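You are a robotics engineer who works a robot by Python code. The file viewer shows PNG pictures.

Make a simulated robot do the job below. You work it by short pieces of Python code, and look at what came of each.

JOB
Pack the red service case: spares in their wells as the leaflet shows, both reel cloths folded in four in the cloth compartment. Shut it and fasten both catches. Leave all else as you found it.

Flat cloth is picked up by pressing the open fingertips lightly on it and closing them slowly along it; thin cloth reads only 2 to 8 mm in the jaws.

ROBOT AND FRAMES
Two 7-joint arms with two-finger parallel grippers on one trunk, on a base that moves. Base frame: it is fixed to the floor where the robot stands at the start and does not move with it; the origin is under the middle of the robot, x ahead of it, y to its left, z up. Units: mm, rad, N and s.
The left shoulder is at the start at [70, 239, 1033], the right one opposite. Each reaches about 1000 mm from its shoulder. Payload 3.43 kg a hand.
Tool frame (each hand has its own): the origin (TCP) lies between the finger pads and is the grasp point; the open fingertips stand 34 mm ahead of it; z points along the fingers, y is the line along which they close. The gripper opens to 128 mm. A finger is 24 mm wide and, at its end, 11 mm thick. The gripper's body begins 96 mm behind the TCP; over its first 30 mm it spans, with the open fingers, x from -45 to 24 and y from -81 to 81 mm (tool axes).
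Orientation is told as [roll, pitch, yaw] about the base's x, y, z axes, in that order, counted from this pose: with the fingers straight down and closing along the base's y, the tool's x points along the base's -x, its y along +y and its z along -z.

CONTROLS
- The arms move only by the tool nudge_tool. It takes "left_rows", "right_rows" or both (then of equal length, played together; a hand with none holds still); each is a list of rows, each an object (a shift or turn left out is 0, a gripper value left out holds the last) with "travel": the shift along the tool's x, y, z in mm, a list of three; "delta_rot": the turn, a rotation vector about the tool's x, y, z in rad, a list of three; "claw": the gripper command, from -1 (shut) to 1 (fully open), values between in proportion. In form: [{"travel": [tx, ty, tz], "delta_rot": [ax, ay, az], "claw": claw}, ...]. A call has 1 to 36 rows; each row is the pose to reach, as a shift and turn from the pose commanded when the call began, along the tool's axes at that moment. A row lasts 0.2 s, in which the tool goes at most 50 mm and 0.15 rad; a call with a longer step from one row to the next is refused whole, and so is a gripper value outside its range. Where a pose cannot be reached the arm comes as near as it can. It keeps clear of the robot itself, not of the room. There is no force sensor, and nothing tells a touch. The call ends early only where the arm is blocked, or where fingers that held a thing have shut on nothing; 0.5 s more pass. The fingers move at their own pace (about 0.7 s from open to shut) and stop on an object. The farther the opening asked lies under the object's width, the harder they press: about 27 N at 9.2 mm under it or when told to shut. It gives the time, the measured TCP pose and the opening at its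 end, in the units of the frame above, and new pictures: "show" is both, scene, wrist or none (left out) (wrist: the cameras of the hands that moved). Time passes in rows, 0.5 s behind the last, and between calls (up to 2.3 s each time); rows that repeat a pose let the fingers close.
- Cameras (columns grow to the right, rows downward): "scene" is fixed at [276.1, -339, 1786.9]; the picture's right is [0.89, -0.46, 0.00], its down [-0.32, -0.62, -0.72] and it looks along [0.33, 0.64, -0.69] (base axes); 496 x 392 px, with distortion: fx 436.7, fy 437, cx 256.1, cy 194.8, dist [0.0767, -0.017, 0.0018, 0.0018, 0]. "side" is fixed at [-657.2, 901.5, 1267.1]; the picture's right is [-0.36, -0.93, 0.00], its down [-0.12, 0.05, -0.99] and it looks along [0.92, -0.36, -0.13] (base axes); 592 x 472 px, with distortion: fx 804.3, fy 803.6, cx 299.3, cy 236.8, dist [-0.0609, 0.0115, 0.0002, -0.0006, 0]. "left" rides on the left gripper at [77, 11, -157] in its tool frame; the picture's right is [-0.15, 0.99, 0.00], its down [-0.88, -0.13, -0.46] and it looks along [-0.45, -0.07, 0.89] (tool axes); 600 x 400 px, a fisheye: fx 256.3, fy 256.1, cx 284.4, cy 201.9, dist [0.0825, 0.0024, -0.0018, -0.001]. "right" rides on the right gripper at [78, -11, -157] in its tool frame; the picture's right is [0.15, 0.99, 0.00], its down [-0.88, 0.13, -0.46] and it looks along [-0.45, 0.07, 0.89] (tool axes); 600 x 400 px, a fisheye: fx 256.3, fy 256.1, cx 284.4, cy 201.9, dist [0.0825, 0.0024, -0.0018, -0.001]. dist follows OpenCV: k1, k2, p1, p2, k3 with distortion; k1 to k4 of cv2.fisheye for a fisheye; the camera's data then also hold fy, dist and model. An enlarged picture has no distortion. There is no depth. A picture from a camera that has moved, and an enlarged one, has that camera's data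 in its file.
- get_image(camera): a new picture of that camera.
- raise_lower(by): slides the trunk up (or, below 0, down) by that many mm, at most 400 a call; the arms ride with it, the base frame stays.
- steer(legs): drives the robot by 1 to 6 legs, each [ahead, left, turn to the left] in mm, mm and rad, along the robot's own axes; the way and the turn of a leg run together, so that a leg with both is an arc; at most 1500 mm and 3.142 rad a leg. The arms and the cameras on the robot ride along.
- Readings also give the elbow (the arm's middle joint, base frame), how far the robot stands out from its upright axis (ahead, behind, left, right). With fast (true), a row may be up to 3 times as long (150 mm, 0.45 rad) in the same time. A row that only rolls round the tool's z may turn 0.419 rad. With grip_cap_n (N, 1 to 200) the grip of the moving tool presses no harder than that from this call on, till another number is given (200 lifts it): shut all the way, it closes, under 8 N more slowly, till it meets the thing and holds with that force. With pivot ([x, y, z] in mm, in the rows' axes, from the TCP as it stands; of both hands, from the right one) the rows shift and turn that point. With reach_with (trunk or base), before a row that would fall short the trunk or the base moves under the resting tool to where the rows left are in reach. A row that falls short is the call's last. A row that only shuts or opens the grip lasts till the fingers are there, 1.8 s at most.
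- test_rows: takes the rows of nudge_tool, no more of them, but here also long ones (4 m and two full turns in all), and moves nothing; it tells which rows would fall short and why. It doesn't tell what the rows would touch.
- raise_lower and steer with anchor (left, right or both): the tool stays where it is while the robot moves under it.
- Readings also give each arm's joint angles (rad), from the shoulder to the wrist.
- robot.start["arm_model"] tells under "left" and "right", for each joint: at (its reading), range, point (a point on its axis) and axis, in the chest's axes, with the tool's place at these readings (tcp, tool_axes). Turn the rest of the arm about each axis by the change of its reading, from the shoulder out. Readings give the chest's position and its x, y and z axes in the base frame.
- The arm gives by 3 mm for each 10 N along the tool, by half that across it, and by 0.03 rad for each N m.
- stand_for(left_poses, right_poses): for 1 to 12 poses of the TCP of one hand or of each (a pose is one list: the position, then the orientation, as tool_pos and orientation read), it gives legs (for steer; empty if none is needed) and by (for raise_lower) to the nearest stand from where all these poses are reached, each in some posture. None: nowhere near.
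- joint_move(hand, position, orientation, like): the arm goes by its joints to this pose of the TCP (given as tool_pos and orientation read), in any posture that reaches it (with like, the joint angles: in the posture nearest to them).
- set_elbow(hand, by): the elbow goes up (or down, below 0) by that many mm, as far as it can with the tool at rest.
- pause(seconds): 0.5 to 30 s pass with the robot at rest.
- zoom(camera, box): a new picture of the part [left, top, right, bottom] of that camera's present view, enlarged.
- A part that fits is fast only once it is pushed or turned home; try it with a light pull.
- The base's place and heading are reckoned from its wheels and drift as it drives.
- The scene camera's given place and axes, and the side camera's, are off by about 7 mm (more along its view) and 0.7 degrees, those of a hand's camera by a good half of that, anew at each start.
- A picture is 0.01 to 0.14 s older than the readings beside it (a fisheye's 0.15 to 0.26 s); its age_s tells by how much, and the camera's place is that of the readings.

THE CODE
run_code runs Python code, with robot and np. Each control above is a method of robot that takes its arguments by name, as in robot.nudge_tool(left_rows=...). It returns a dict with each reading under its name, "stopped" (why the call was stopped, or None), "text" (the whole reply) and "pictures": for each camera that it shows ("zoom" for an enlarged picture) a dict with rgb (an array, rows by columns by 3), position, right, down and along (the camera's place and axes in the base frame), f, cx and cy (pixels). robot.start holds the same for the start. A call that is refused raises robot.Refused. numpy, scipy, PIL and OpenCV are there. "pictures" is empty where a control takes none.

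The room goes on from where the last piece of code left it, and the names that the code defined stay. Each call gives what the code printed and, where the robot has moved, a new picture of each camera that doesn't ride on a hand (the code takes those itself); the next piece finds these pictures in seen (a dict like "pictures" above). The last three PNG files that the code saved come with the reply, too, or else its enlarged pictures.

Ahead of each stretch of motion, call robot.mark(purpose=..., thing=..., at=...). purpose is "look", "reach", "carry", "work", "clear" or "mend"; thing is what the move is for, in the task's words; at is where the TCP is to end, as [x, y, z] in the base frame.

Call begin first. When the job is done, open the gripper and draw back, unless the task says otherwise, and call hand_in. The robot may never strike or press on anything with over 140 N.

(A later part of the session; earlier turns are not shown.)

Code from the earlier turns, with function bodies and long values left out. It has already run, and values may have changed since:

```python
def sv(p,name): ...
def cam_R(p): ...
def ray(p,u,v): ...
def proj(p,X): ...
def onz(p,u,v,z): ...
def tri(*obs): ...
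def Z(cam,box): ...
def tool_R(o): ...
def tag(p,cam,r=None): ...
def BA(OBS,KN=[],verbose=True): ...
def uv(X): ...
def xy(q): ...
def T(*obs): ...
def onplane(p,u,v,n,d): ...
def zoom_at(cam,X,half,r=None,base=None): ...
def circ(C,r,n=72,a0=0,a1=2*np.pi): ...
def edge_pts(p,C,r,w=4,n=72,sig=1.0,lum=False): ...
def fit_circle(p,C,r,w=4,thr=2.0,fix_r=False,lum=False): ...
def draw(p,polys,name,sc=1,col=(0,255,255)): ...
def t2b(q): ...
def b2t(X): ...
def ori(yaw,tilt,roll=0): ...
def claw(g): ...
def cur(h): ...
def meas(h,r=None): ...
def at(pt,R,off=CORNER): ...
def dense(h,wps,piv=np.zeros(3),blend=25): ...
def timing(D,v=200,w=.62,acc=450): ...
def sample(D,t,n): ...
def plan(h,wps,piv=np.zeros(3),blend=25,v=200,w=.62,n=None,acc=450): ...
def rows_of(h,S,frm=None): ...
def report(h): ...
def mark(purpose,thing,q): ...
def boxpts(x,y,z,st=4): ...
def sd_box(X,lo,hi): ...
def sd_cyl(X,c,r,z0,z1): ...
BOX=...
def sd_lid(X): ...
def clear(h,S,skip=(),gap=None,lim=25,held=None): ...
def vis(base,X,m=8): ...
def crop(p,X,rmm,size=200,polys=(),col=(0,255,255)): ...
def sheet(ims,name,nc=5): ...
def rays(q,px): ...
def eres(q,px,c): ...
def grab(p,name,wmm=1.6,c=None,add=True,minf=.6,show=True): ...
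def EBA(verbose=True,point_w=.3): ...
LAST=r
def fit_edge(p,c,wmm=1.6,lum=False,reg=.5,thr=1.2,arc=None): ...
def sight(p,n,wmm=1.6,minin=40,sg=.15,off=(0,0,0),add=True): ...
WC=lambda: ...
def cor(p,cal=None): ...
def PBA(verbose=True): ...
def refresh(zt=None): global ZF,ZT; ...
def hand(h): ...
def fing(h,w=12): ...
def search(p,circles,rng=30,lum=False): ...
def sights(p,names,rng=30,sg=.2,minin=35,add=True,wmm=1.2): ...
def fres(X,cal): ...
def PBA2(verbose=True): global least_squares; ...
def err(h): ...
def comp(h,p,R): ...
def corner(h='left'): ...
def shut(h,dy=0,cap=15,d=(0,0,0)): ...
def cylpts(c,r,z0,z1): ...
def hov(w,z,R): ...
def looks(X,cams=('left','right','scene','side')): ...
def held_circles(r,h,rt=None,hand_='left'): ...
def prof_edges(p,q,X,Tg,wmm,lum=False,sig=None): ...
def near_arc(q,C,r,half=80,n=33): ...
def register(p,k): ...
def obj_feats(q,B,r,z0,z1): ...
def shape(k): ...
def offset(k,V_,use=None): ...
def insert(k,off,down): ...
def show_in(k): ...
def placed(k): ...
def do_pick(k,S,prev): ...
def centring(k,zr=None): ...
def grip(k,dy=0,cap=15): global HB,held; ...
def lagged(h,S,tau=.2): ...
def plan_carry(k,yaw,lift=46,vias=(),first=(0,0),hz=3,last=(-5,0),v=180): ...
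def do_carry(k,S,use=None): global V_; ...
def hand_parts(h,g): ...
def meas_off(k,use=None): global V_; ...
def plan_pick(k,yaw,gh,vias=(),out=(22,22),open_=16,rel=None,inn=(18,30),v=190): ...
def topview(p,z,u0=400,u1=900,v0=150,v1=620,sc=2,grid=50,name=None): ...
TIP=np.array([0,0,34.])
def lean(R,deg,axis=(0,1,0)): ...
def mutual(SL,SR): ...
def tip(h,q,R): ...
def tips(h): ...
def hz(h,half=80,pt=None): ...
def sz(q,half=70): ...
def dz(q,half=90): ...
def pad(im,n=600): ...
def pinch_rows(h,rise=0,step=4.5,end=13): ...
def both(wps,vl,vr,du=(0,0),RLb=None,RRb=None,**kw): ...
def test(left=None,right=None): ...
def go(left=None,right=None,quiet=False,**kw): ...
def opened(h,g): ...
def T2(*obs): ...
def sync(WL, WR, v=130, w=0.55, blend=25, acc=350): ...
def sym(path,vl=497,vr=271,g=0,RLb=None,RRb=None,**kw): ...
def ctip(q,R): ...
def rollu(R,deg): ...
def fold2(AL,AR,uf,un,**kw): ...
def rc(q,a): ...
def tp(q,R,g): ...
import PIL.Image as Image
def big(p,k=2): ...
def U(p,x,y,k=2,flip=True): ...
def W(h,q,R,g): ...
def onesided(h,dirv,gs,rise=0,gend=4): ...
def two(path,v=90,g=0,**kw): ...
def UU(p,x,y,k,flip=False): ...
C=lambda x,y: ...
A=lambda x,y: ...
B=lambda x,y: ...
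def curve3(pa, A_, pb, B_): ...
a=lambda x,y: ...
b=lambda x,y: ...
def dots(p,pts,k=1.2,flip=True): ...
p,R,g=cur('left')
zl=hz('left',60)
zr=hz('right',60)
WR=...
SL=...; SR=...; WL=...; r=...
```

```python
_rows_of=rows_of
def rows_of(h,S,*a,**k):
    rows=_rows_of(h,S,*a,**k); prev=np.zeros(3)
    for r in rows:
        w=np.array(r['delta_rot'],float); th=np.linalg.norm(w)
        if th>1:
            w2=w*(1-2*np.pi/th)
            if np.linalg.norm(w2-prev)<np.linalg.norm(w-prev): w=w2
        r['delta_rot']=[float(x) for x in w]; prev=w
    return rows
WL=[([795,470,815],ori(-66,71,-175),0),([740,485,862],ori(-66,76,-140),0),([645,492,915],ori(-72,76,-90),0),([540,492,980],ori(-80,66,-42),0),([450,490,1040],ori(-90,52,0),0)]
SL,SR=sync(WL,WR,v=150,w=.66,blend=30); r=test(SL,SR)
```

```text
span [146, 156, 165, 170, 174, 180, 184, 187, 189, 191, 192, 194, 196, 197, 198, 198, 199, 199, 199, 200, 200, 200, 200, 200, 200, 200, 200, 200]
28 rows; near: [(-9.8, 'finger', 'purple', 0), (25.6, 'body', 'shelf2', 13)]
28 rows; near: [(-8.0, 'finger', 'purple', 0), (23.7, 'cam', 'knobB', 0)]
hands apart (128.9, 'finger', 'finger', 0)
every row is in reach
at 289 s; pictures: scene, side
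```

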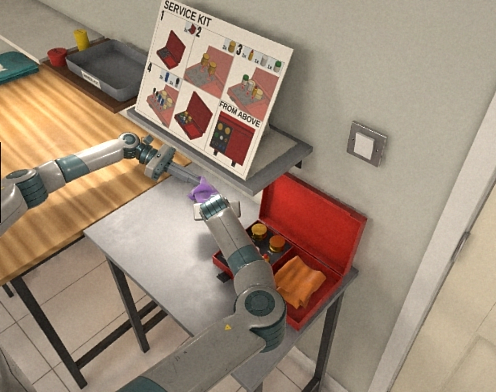

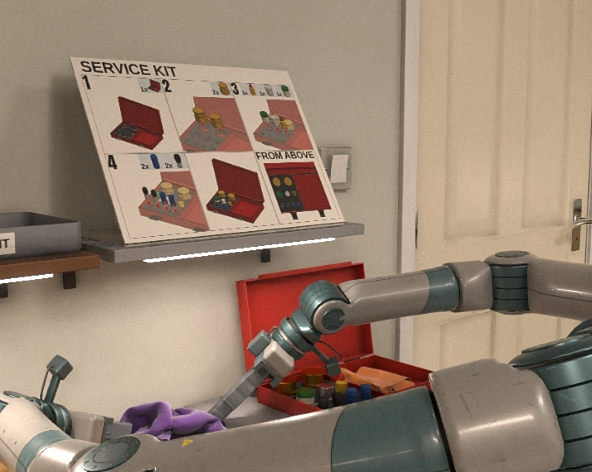

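```python
WL=[([795,470,815],ori(-66,71,-175),0),([740,483,862],ori(-66,76,-140),0),([645,486,917],ori(-72,76,-90),0),([535,485,990],ori(-80,66,-42),0),([415,485,1042],ori(-90,52,0),0)]
WR=[([750,318,808],ori(48,47),0),([700,305,850],ori(50,55),0),([620,297,907],ori(58,54),0),([525,293,978],ori(78,47),0),([415,292,1030],ori(90,44),0)]
SL,SR=sync(WL,WR,v=160,w=.66,blend=30); r=test(SL,SR)
mark('work','purple reel cloth',SR[-1][0]); r=go(SL,SR)
```

```text
span [146, 155, 163, 169, 172, 177, 181, 184, 185, 186, 187, 188, 189, 190, 191, 191, 191, 191, 191, 192, 192, 192, 192, 192, 193, 193, 193, 193, 193]
29 rows; near: [(-9.9, 'finger', 'purple', 0), (23.6, 'body', 'shelf2', 14)]
29 rows; near: [(-8.1, 'finger', 'purple', 0), (23.5, 'cam', 'knobB', 0)]
hands apart (128.7, 'finger', 'finger', 0)
every row is in reach
left tcp [ 415.3  506.6 1062.8] err [-1.1 -5.2  0.9] rot err mrad [-20.4  -1.8  -3.5] gap 1.8 elbow [199.8 831.1 981. ] q [1.079, 1.232, -0.384, 1.974, 2.37, -1.576, -0.616]
right tcp [ 414.6  273.3 1055.2] err [-1.   5.3  2.6] rot err mrad [23.1 -1.4  2.1] gap 1.8 elbow [ 413.  -227.8 1155. ] q [1.885, 0.503, -1.354, 2.11, 1.915, -0.946, 0.115]
at 295 s; pictures: scene, side
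```

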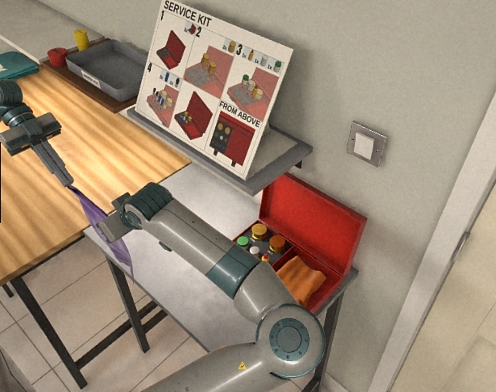

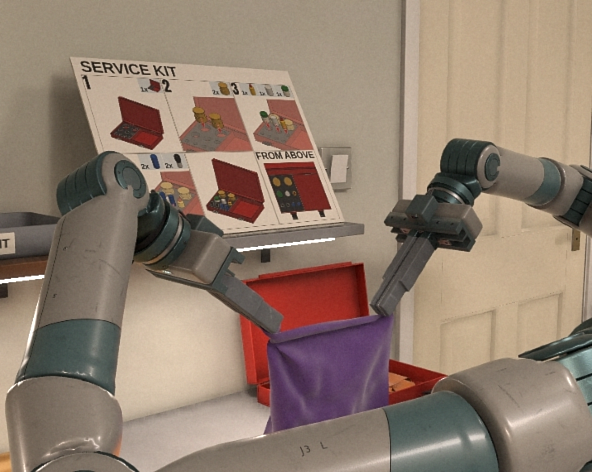

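```python
z2=sz([415,390,920],75); Image.fromarray(big(z2,1.8)).save('b.png'); z3=dz([415,390,920],135); Image.fromarray(big(z3,1.7)).save('c.png')
zl=hz('left',170,[415,420,960]); zr=hz('right',170,[415,360,960])
sheet([big(zl,1.2)[::-1,::-1],big(zr,1.2)[::-1,::-1]],'a.png',2)
```

```text
at 297 s; pictures: b.png, c.png, a.png
```

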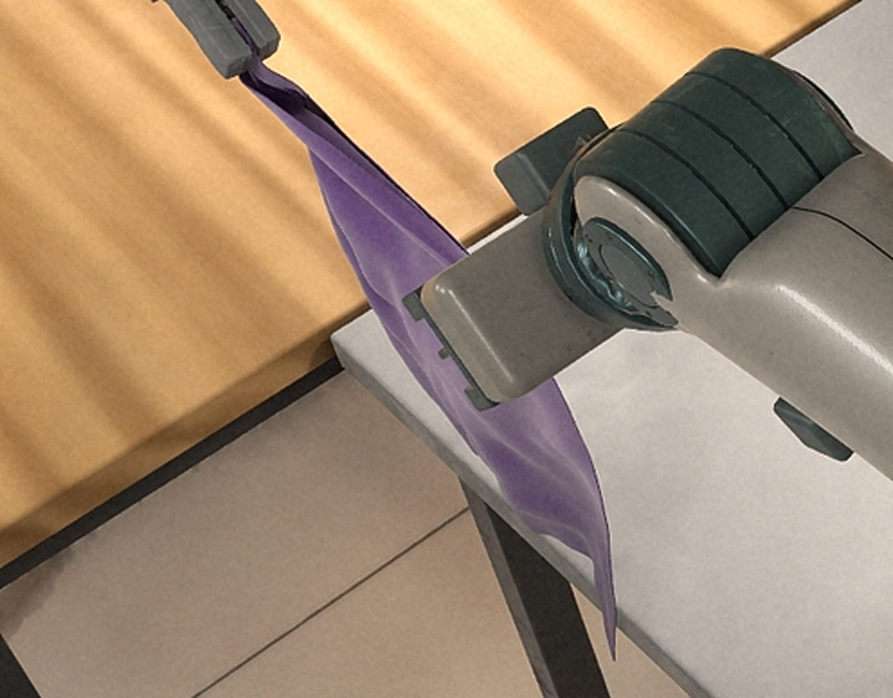

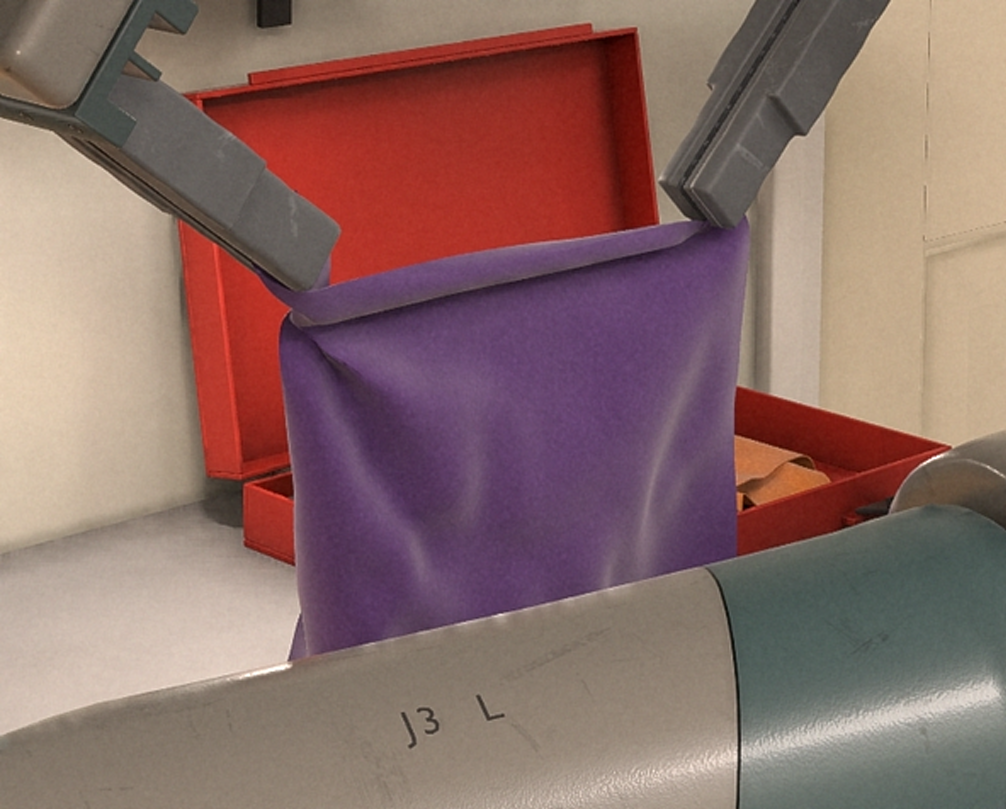

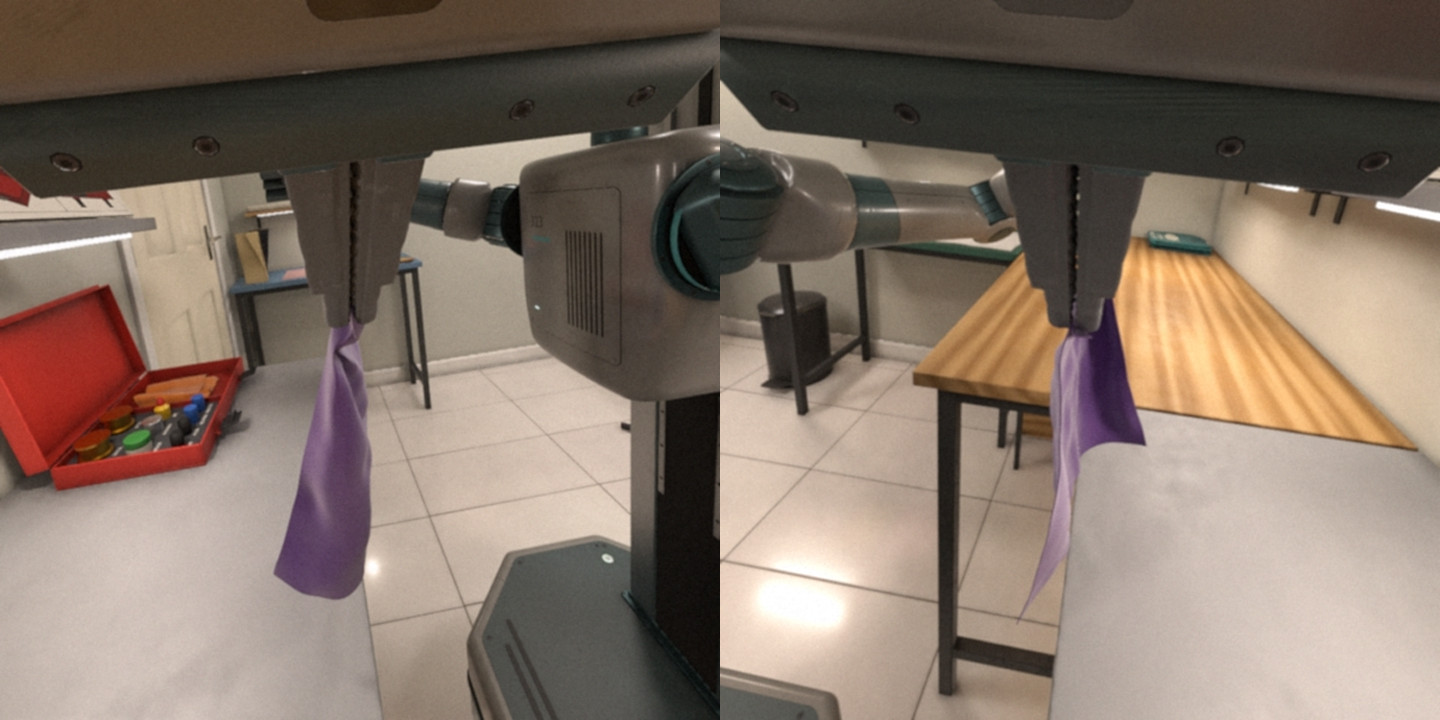

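```python
A=lambda x,y:U(zl,x,y,1.2,True); B=lambda x,y:U(zr,x-720,y,1.2,True); C=lambda x,y:U(z2,x,y,1.8,False); Dd=lambda x,y:U(z3,x,y,1.7,False)
print('c3',T2(A(275,573),B(1145,445))); print('c2',T2(B(1019,622),C(615,660)))
print(tips('left'),tips('right'),corner('left'),corner('right'))
g1=dz([415,478,1028],25); g2=dz([415,297,1022],25); sheet([big(g1,1.2),big(g2,1.2)],'b.png',2)
h1=hz('left',35,[415,480,1022]); h2=hz('right',35,[415,297,1015]); sheet([big(h1,1.2)[::-1,::-1],big(h2,1.2)[::-1,::-1]],'a.png',2)
s1=sz([415,465,1025],22); Image.fromarray(big(s1,1.6)).save('c.png')
```

```text
c3 (array([490.1, 431.1, 839.6]), [1.2, 1.2])
c2 (array([402. , 282. , 807.9]), [0.3, 0.3])
(array([ 415.2,  479.4, 1042.4]), array([ 416.4,  485. , 1041. ])) (array([ 414.6,  297.4, 1031.3]), array([ 415.6,  291.6, 1028.1])) [ 415.3  486.  1033.6] [ 414.6  289.7 1023.5]
at 297 s; pictures: b.png, a.png, c.png
```

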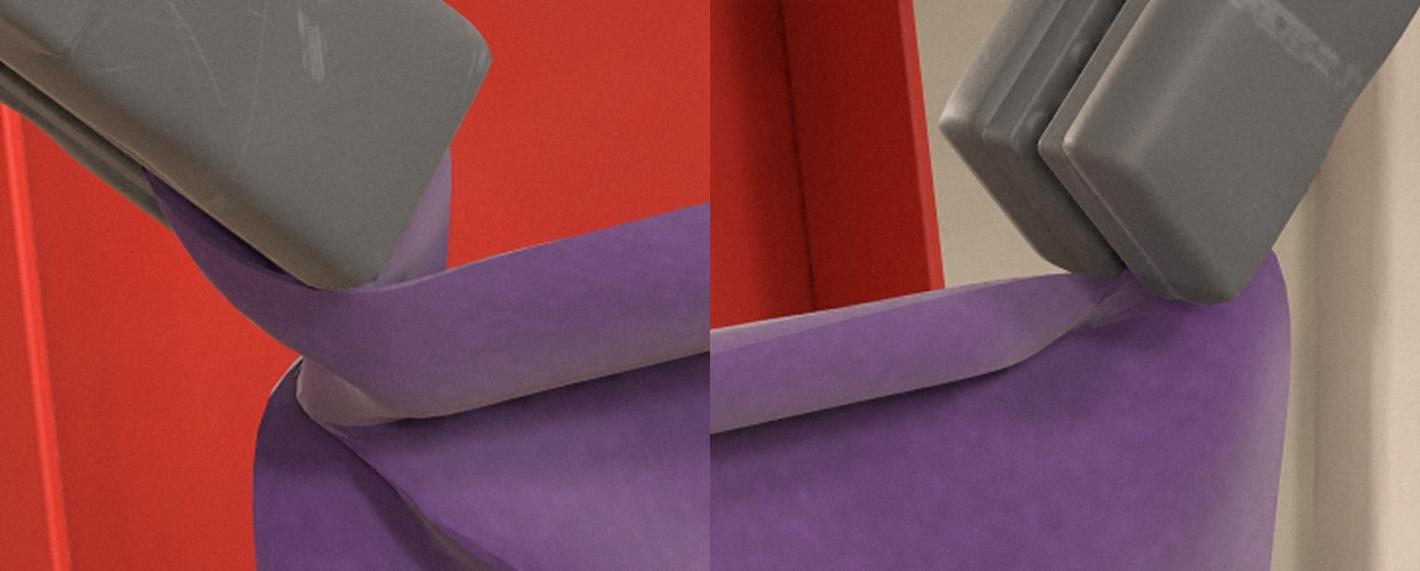

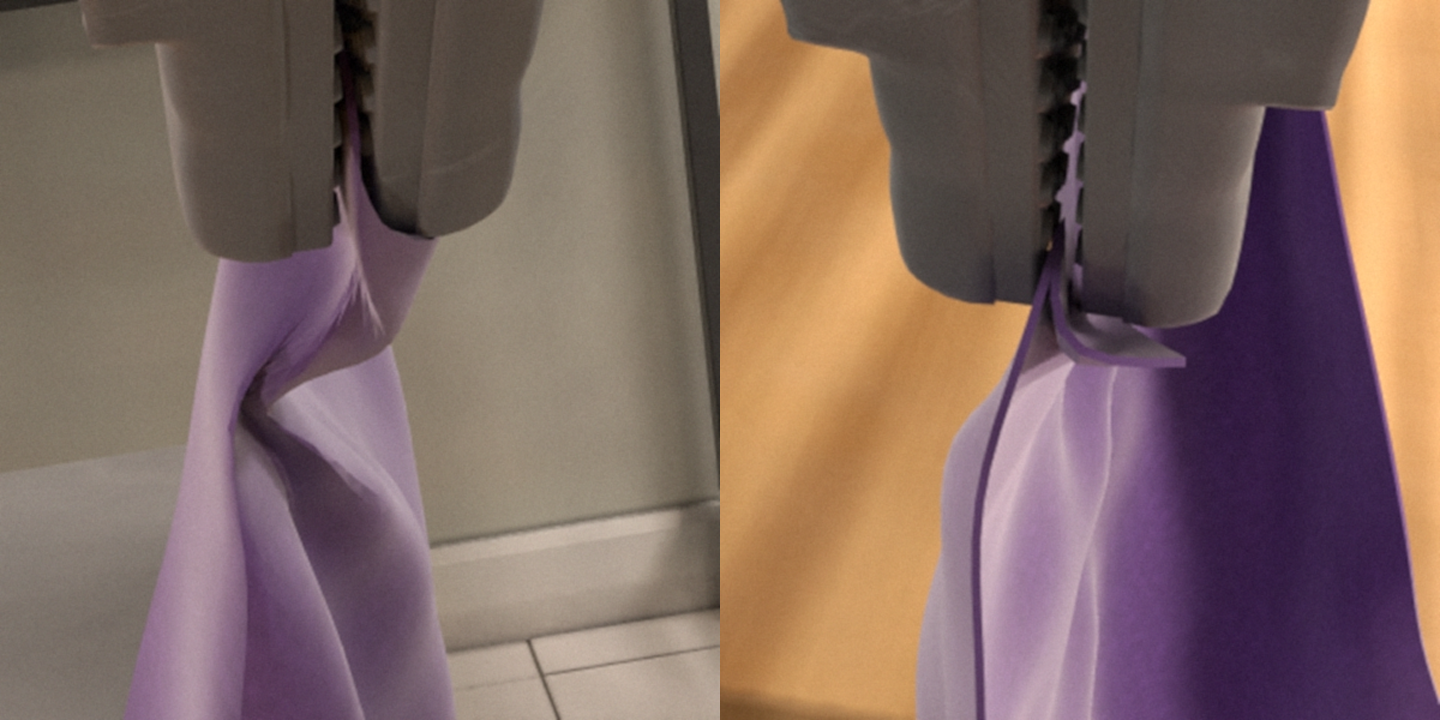

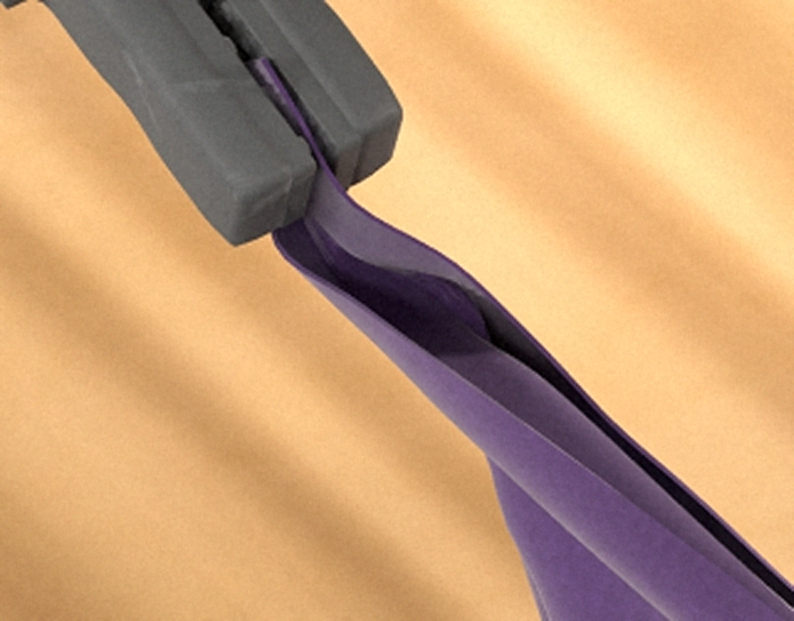

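```python
BOX.pop('purple',None)
WL=[([412,477,1042],ori(-90,60,0),0),([405,476,1043],ori(-90,96,0),0)]
WR=[([412,297,1030],ori(90,44),0),([405,297,1030],ori(90,44),0)]
SL,SR=sync(WL,WR,v=100,w=.6,blend=5); r=test(SL,SR)
mark('mend','purple reel cloth',SL[-1][0]); r=go(SL,SR)
```

```text
span [189, 183, 180, 180, 179, 179, 179, 179]
8 rows; near: []
8 rows; near: []
hands apart (169.3, 'finger', 'finger', 2)
every row is in reach
left tcp [ 406.   509.7 1039.9] err [-0.4 -0.1  1.5] rot err mrad [-2.1 -0.2 -2.1] gap 1.8 elbow [109.8 828.8 874. ] q [0.173, 1.173, 0.161, 2.007, 2.824, -1.178, -1.117]
right tcp [ 404.9  273.5 1054.8] err [-0.7  0.6  2.2] rot err mrad [ 0.1 -0.  -0.5] gap 1.8 elbow [ 412.2 -224.3 1162. ] q [1.904, 0.494, -1.356, 2.126, 1.916, -0.956, 0.147]
at 300 s; pictures: scene, side
```

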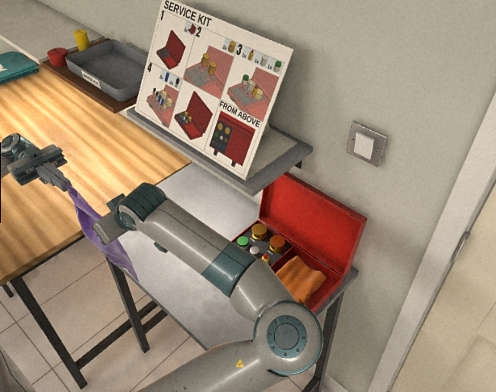

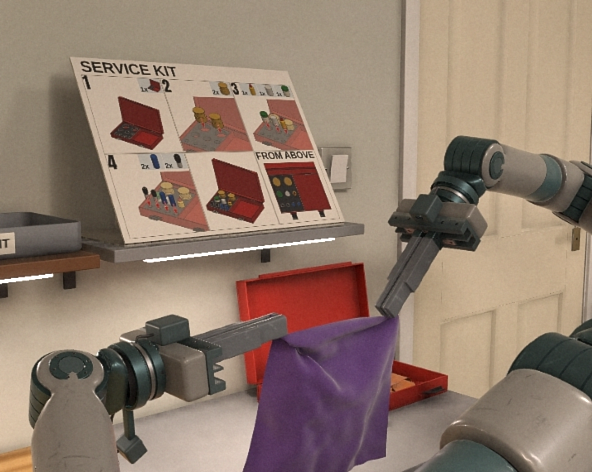

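```python
z2=sz([405,390,920],75); Image.fromarray(big(z2,1.8)).save('b.png'); z3=dz([405,390,930],125); Image.fromarray(big(z3,1.7)).save('c.png')
zl=hz('left',170,[405,420,940]); zr=hz('right',170,[405,360,960])
sheet([big(zl,1.2)[::-1,::-1],big(zr,1.2)[::-1,::-1]],'a.png',2)
```

```text
at 302 s; pictures: b.png, c.png, a.png
```

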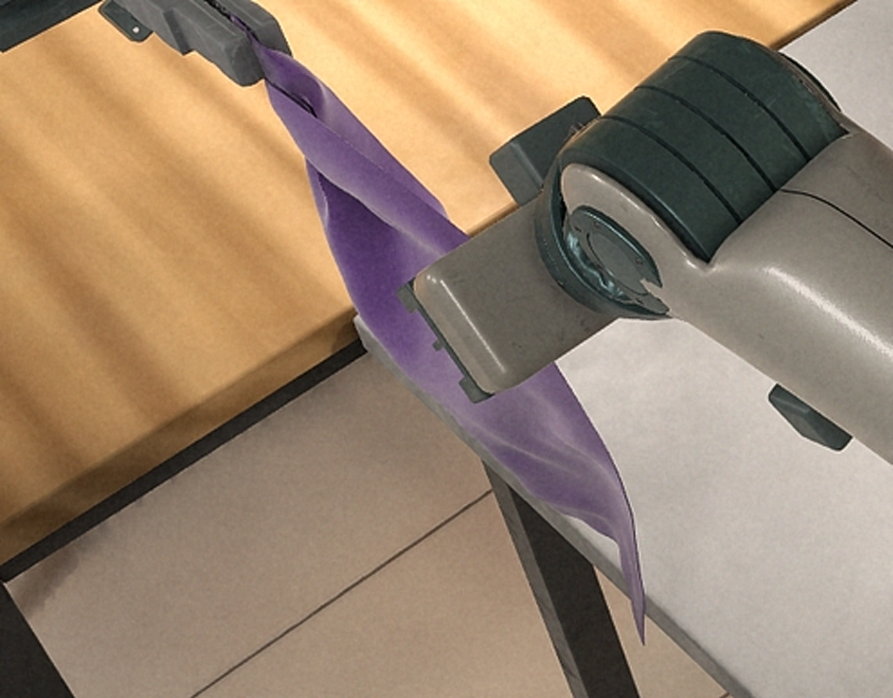

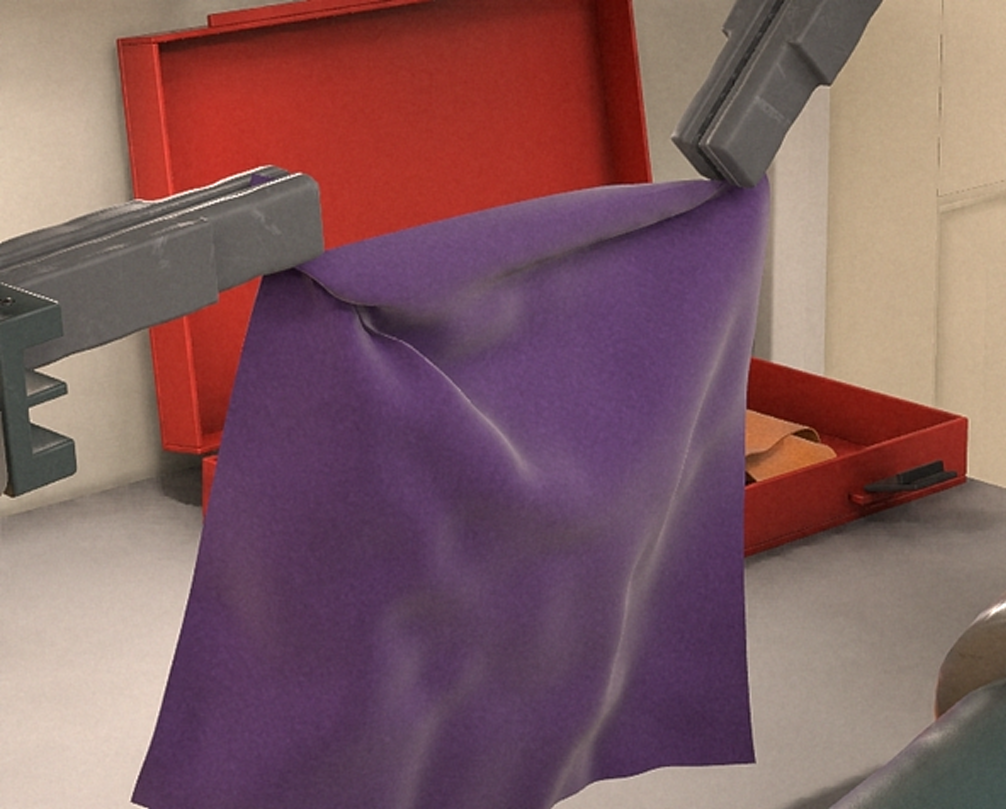

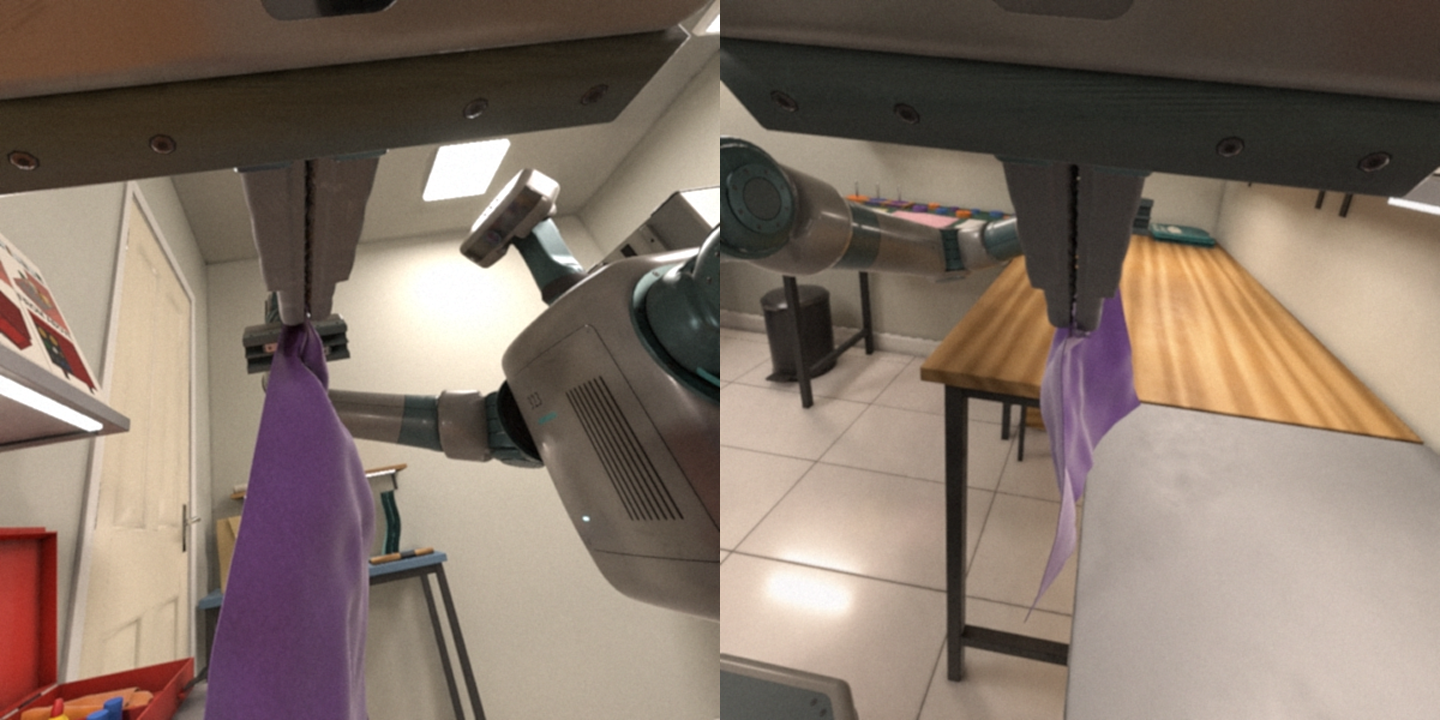

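```python
g1=dz([405,460,1015],38); Image.fromarray(big(g1,1.8)).save('b.png')
h1=hz('left',45,[405,475,1020]); Image.fromarray(big(h1,1.5)[::-1,::-1]).save('a.png')
s1=sz([405,450,1020],26); Image.fromarray(big(s1,2)).save('c.png')
C=lambda x,y:U(z2,x,y,1.8,False); Dd=lambda x,y:U(z3,x,y,1.7,False); B=lambda x,y:U(zr,x-720,y,1.2,True)
print('c3',T2(B(1140,402),Dd(133,802))); print('c2',T2(B(1026,620),C(644,645),Dd(755,763)))
```

```text
c3 (array([478. , 485. , 840.7]), [2.7, 2.7])
c2 (array([399.4, 273.7, 817.2]), [2.1, 1.3, 1.3])
at 302 s; pictures: b.png, a.png, c.png
```

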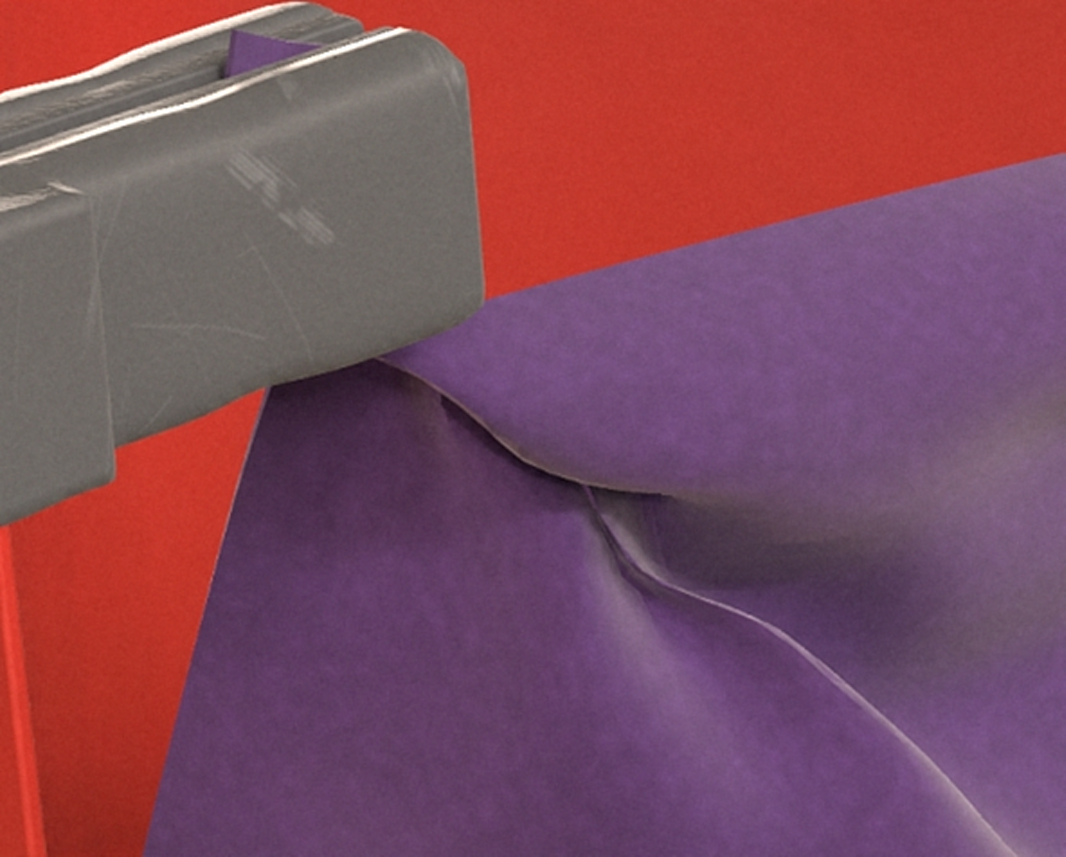

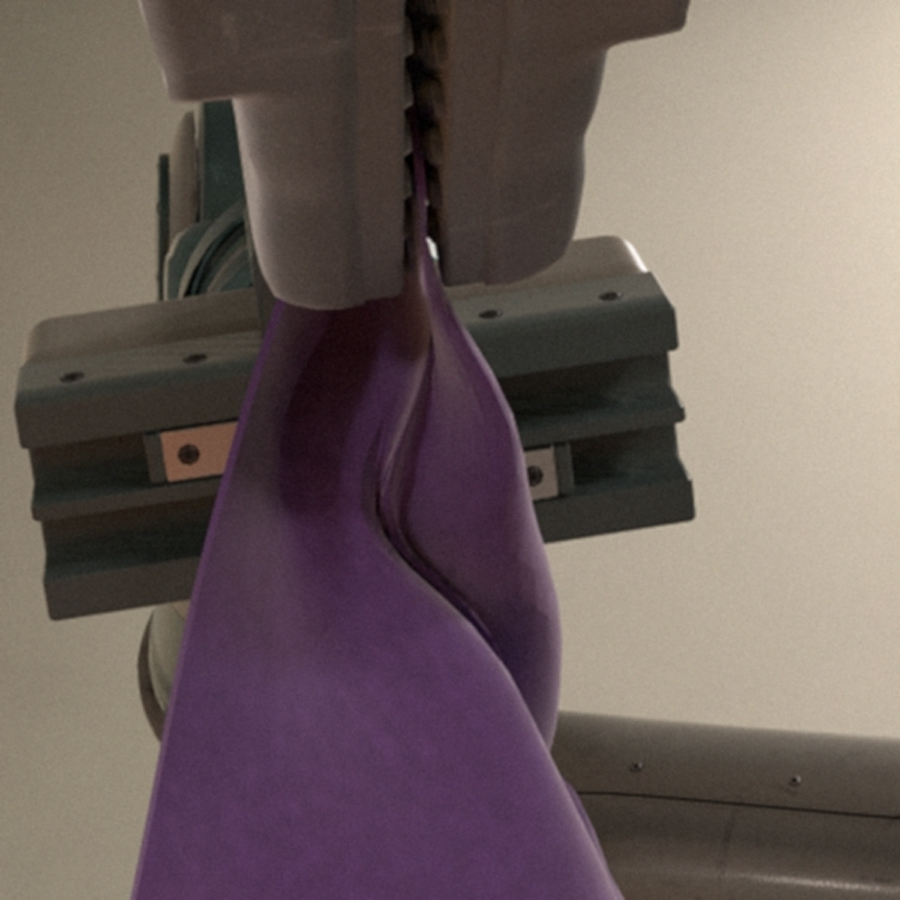

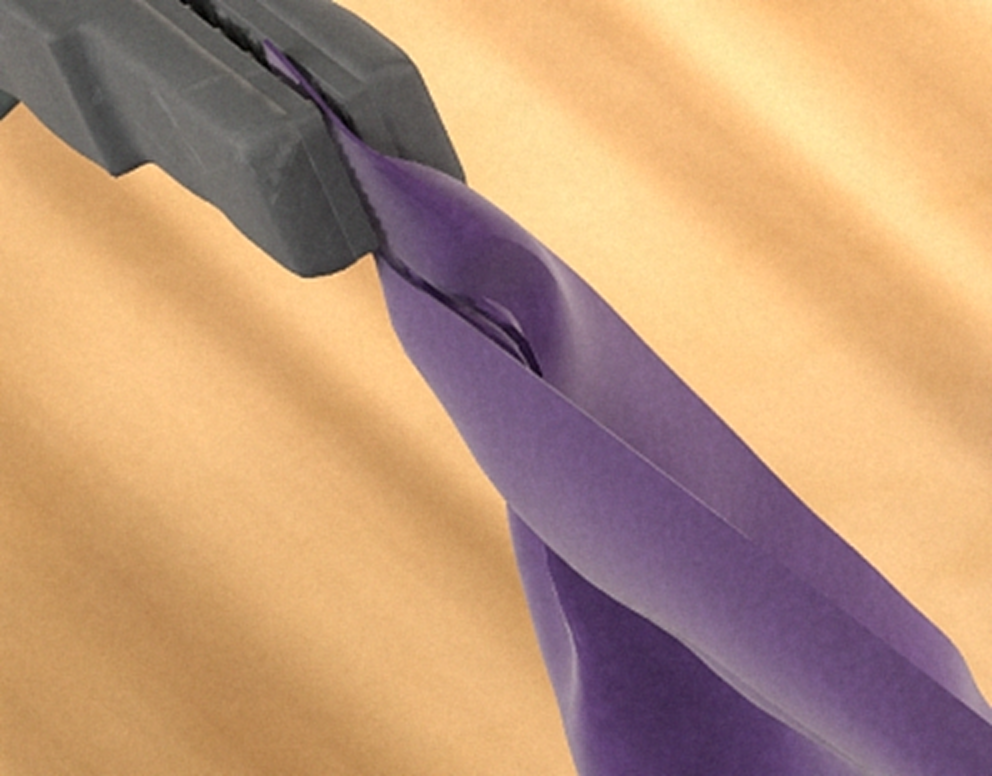

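```python
WL=[([405,477,1041],ori(-90,70,-40),0),([405,480,1036],ori(-90,46,-90),0),([405,492,1030],ori(-90,22,-140),0),([405,508,1026],ori(-90,-8,-180),0)]
SL=plan('left',[W('left',*w) for w in WL],piv=TIP,v=100,w=.7,blend=20); clear('left',SL); mutual(SL,[cur('right')]); r=test(SL)
mark('mend','purple reel cloth',SL[-1][0]); r=go(SL); report('right')
```

```text
27 rows; near: []
hands apart (146.5, 'cam', 'body', 26)
every row is in reach
left tcp [ 405.5  503.4 1060.6] err [-0.9  0.1  1.9] rot err mrad [-1.6 -2.  -1.8] gap 1.8 elbow [ 268.5  762.3 1191. ] q [2.211, 0.958, -1.555, 2.096, 2.121, -1.963, 2.78]
right tcp [ 404.7  273.8 1054.8] err [-0.9  0.8  2.2] rot err mrad [ 2.1 -0.  -0.5] gap 1.8 elbow [ 412.6 -223.4 1162. ] q [1.906, 0.492, -1.356, 2.126, 1.915, -0.955, 0.15]
at 308 s; pictures: scene, side
```

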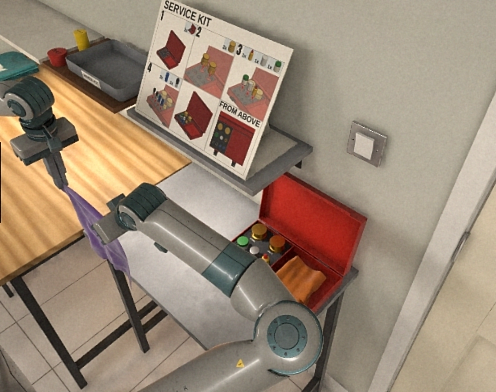

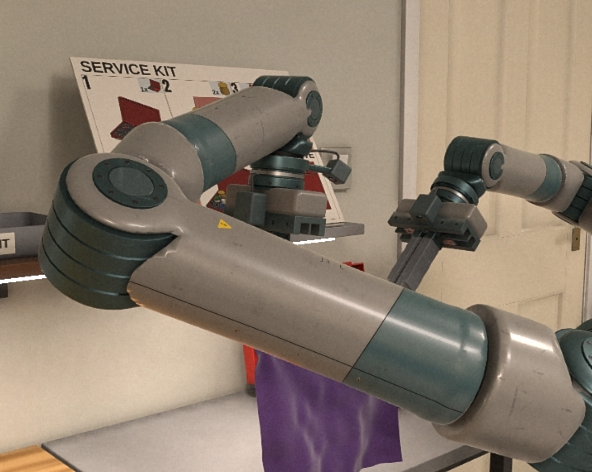

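```python
z2=sz([405,390,920],75); Image.fromarray(big(z2,1.8)).save('b.png'); z3=dz([405,390,930],125); Image.fromarray(big(z3,1.7)).save('c.png')
zl=hz('left',190,[405,450,940]); zr=hz('right',170,[405,360,960])
sheet([big(zl,1.2)[::-1,::-1],big(zr,1.2)[::-1,::-1]],'a.png',2)
```

```text
at 310 s; pictures: b.png, c.png, a.png
```

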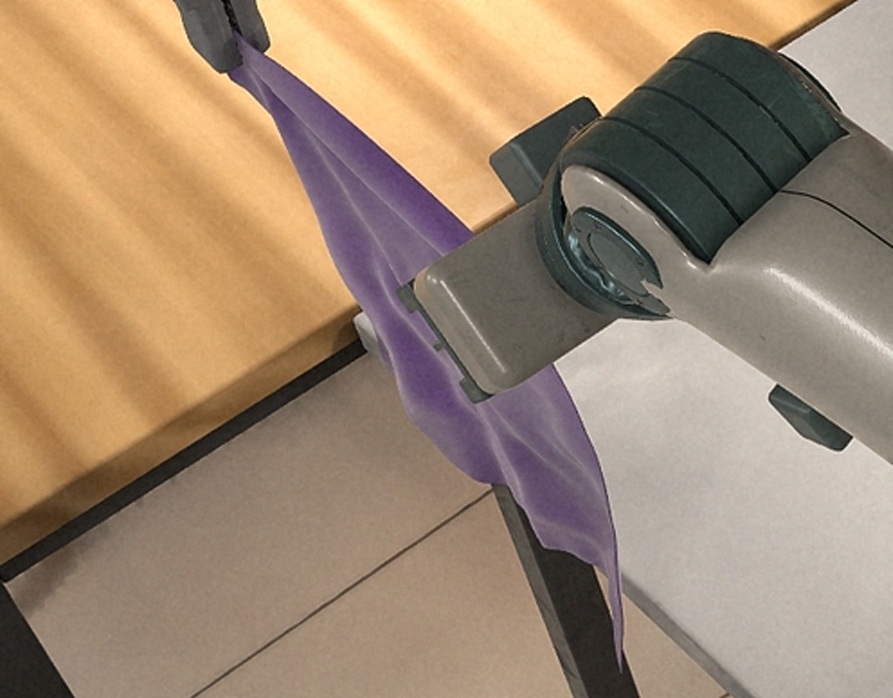

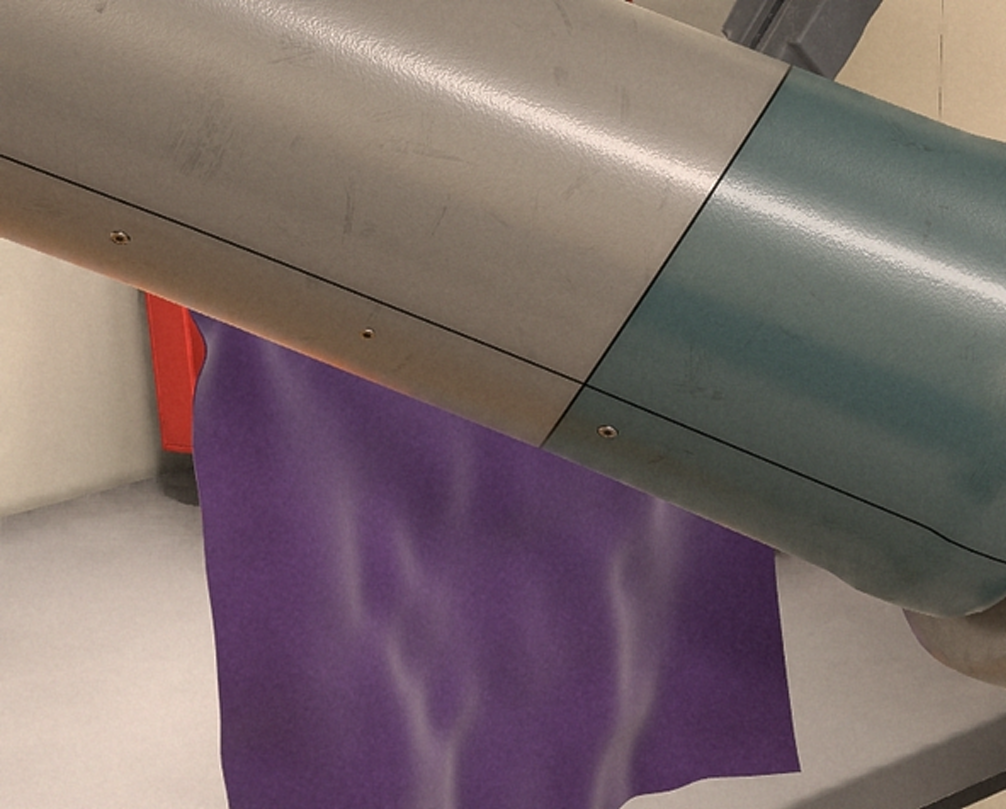

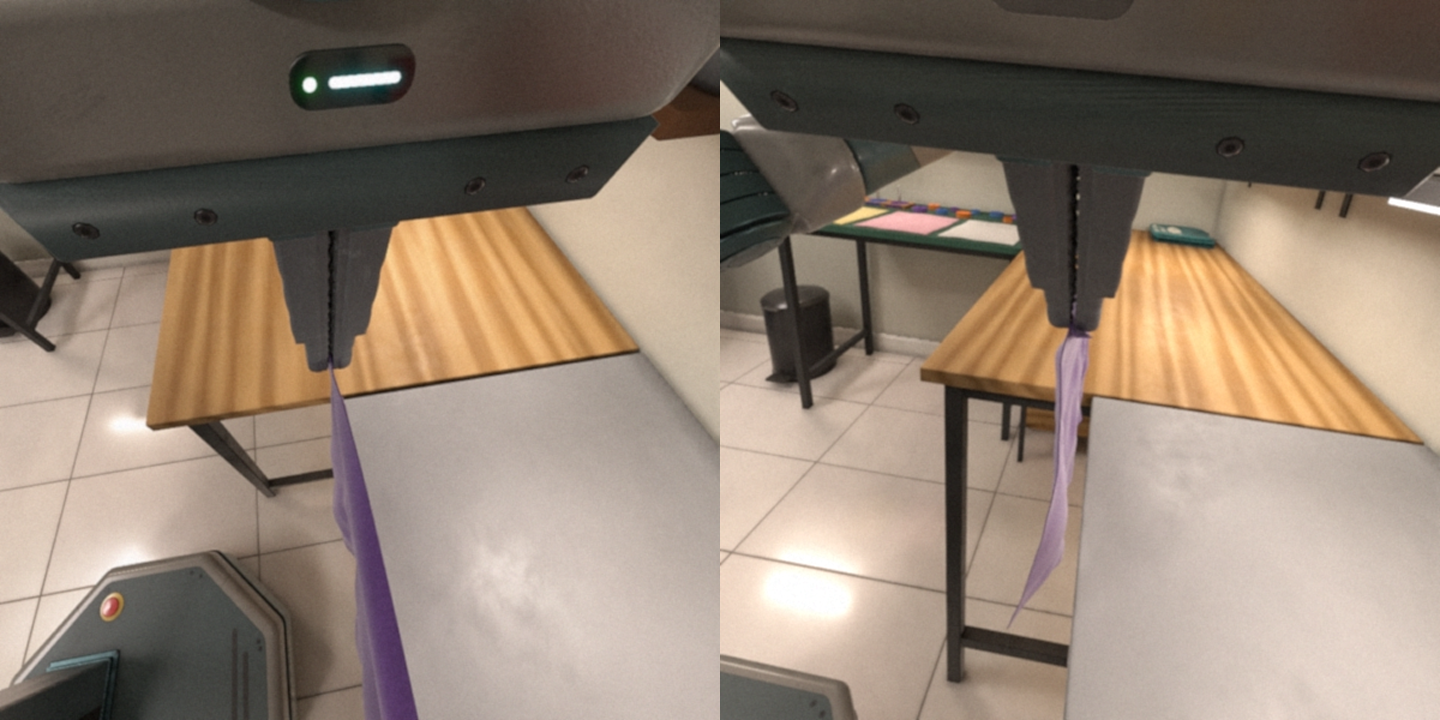

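```python
z4=dz([405,390,850],100); Image.fromarray(big(z4,1.7)).save('c.png')
s1=sz([405,490,1030],22); Image.fromarray(big(s1,1.6)).save('b.png')
h1=hz('left',60,[405,470,1040]); h2=hz('right',35,[405,297,1020]); sheet([big(h1,1.2)[::-1,::-1],big(h2,1.2)[::-1,::-1]],'a.png',2)
C=lambda x,y:U(z2,x,y,1.8,False); Dd=lambda x,y:U(z3,x,y,1.7,False); B=lambda x,y:U(zr,x-720,y,1.2,True)
print('c2',T2(B(1008,630),C(622,672),Dd(801,771))); print(tips('left'),tips('right'))
```

```text
c2 (array([386.2, 267.6, 817. ]), [1.1, 1.1, 0.4])
(array([ 405.6,  508. , 1026.9]), array([ 406.4,  508. , 1025. ])) (array([ 404.8,  297.5, 1030.4]), array([ 405.6,  296.6, 1028.1]))
at 310 s; pictures: c.png, b.png, a.png
```

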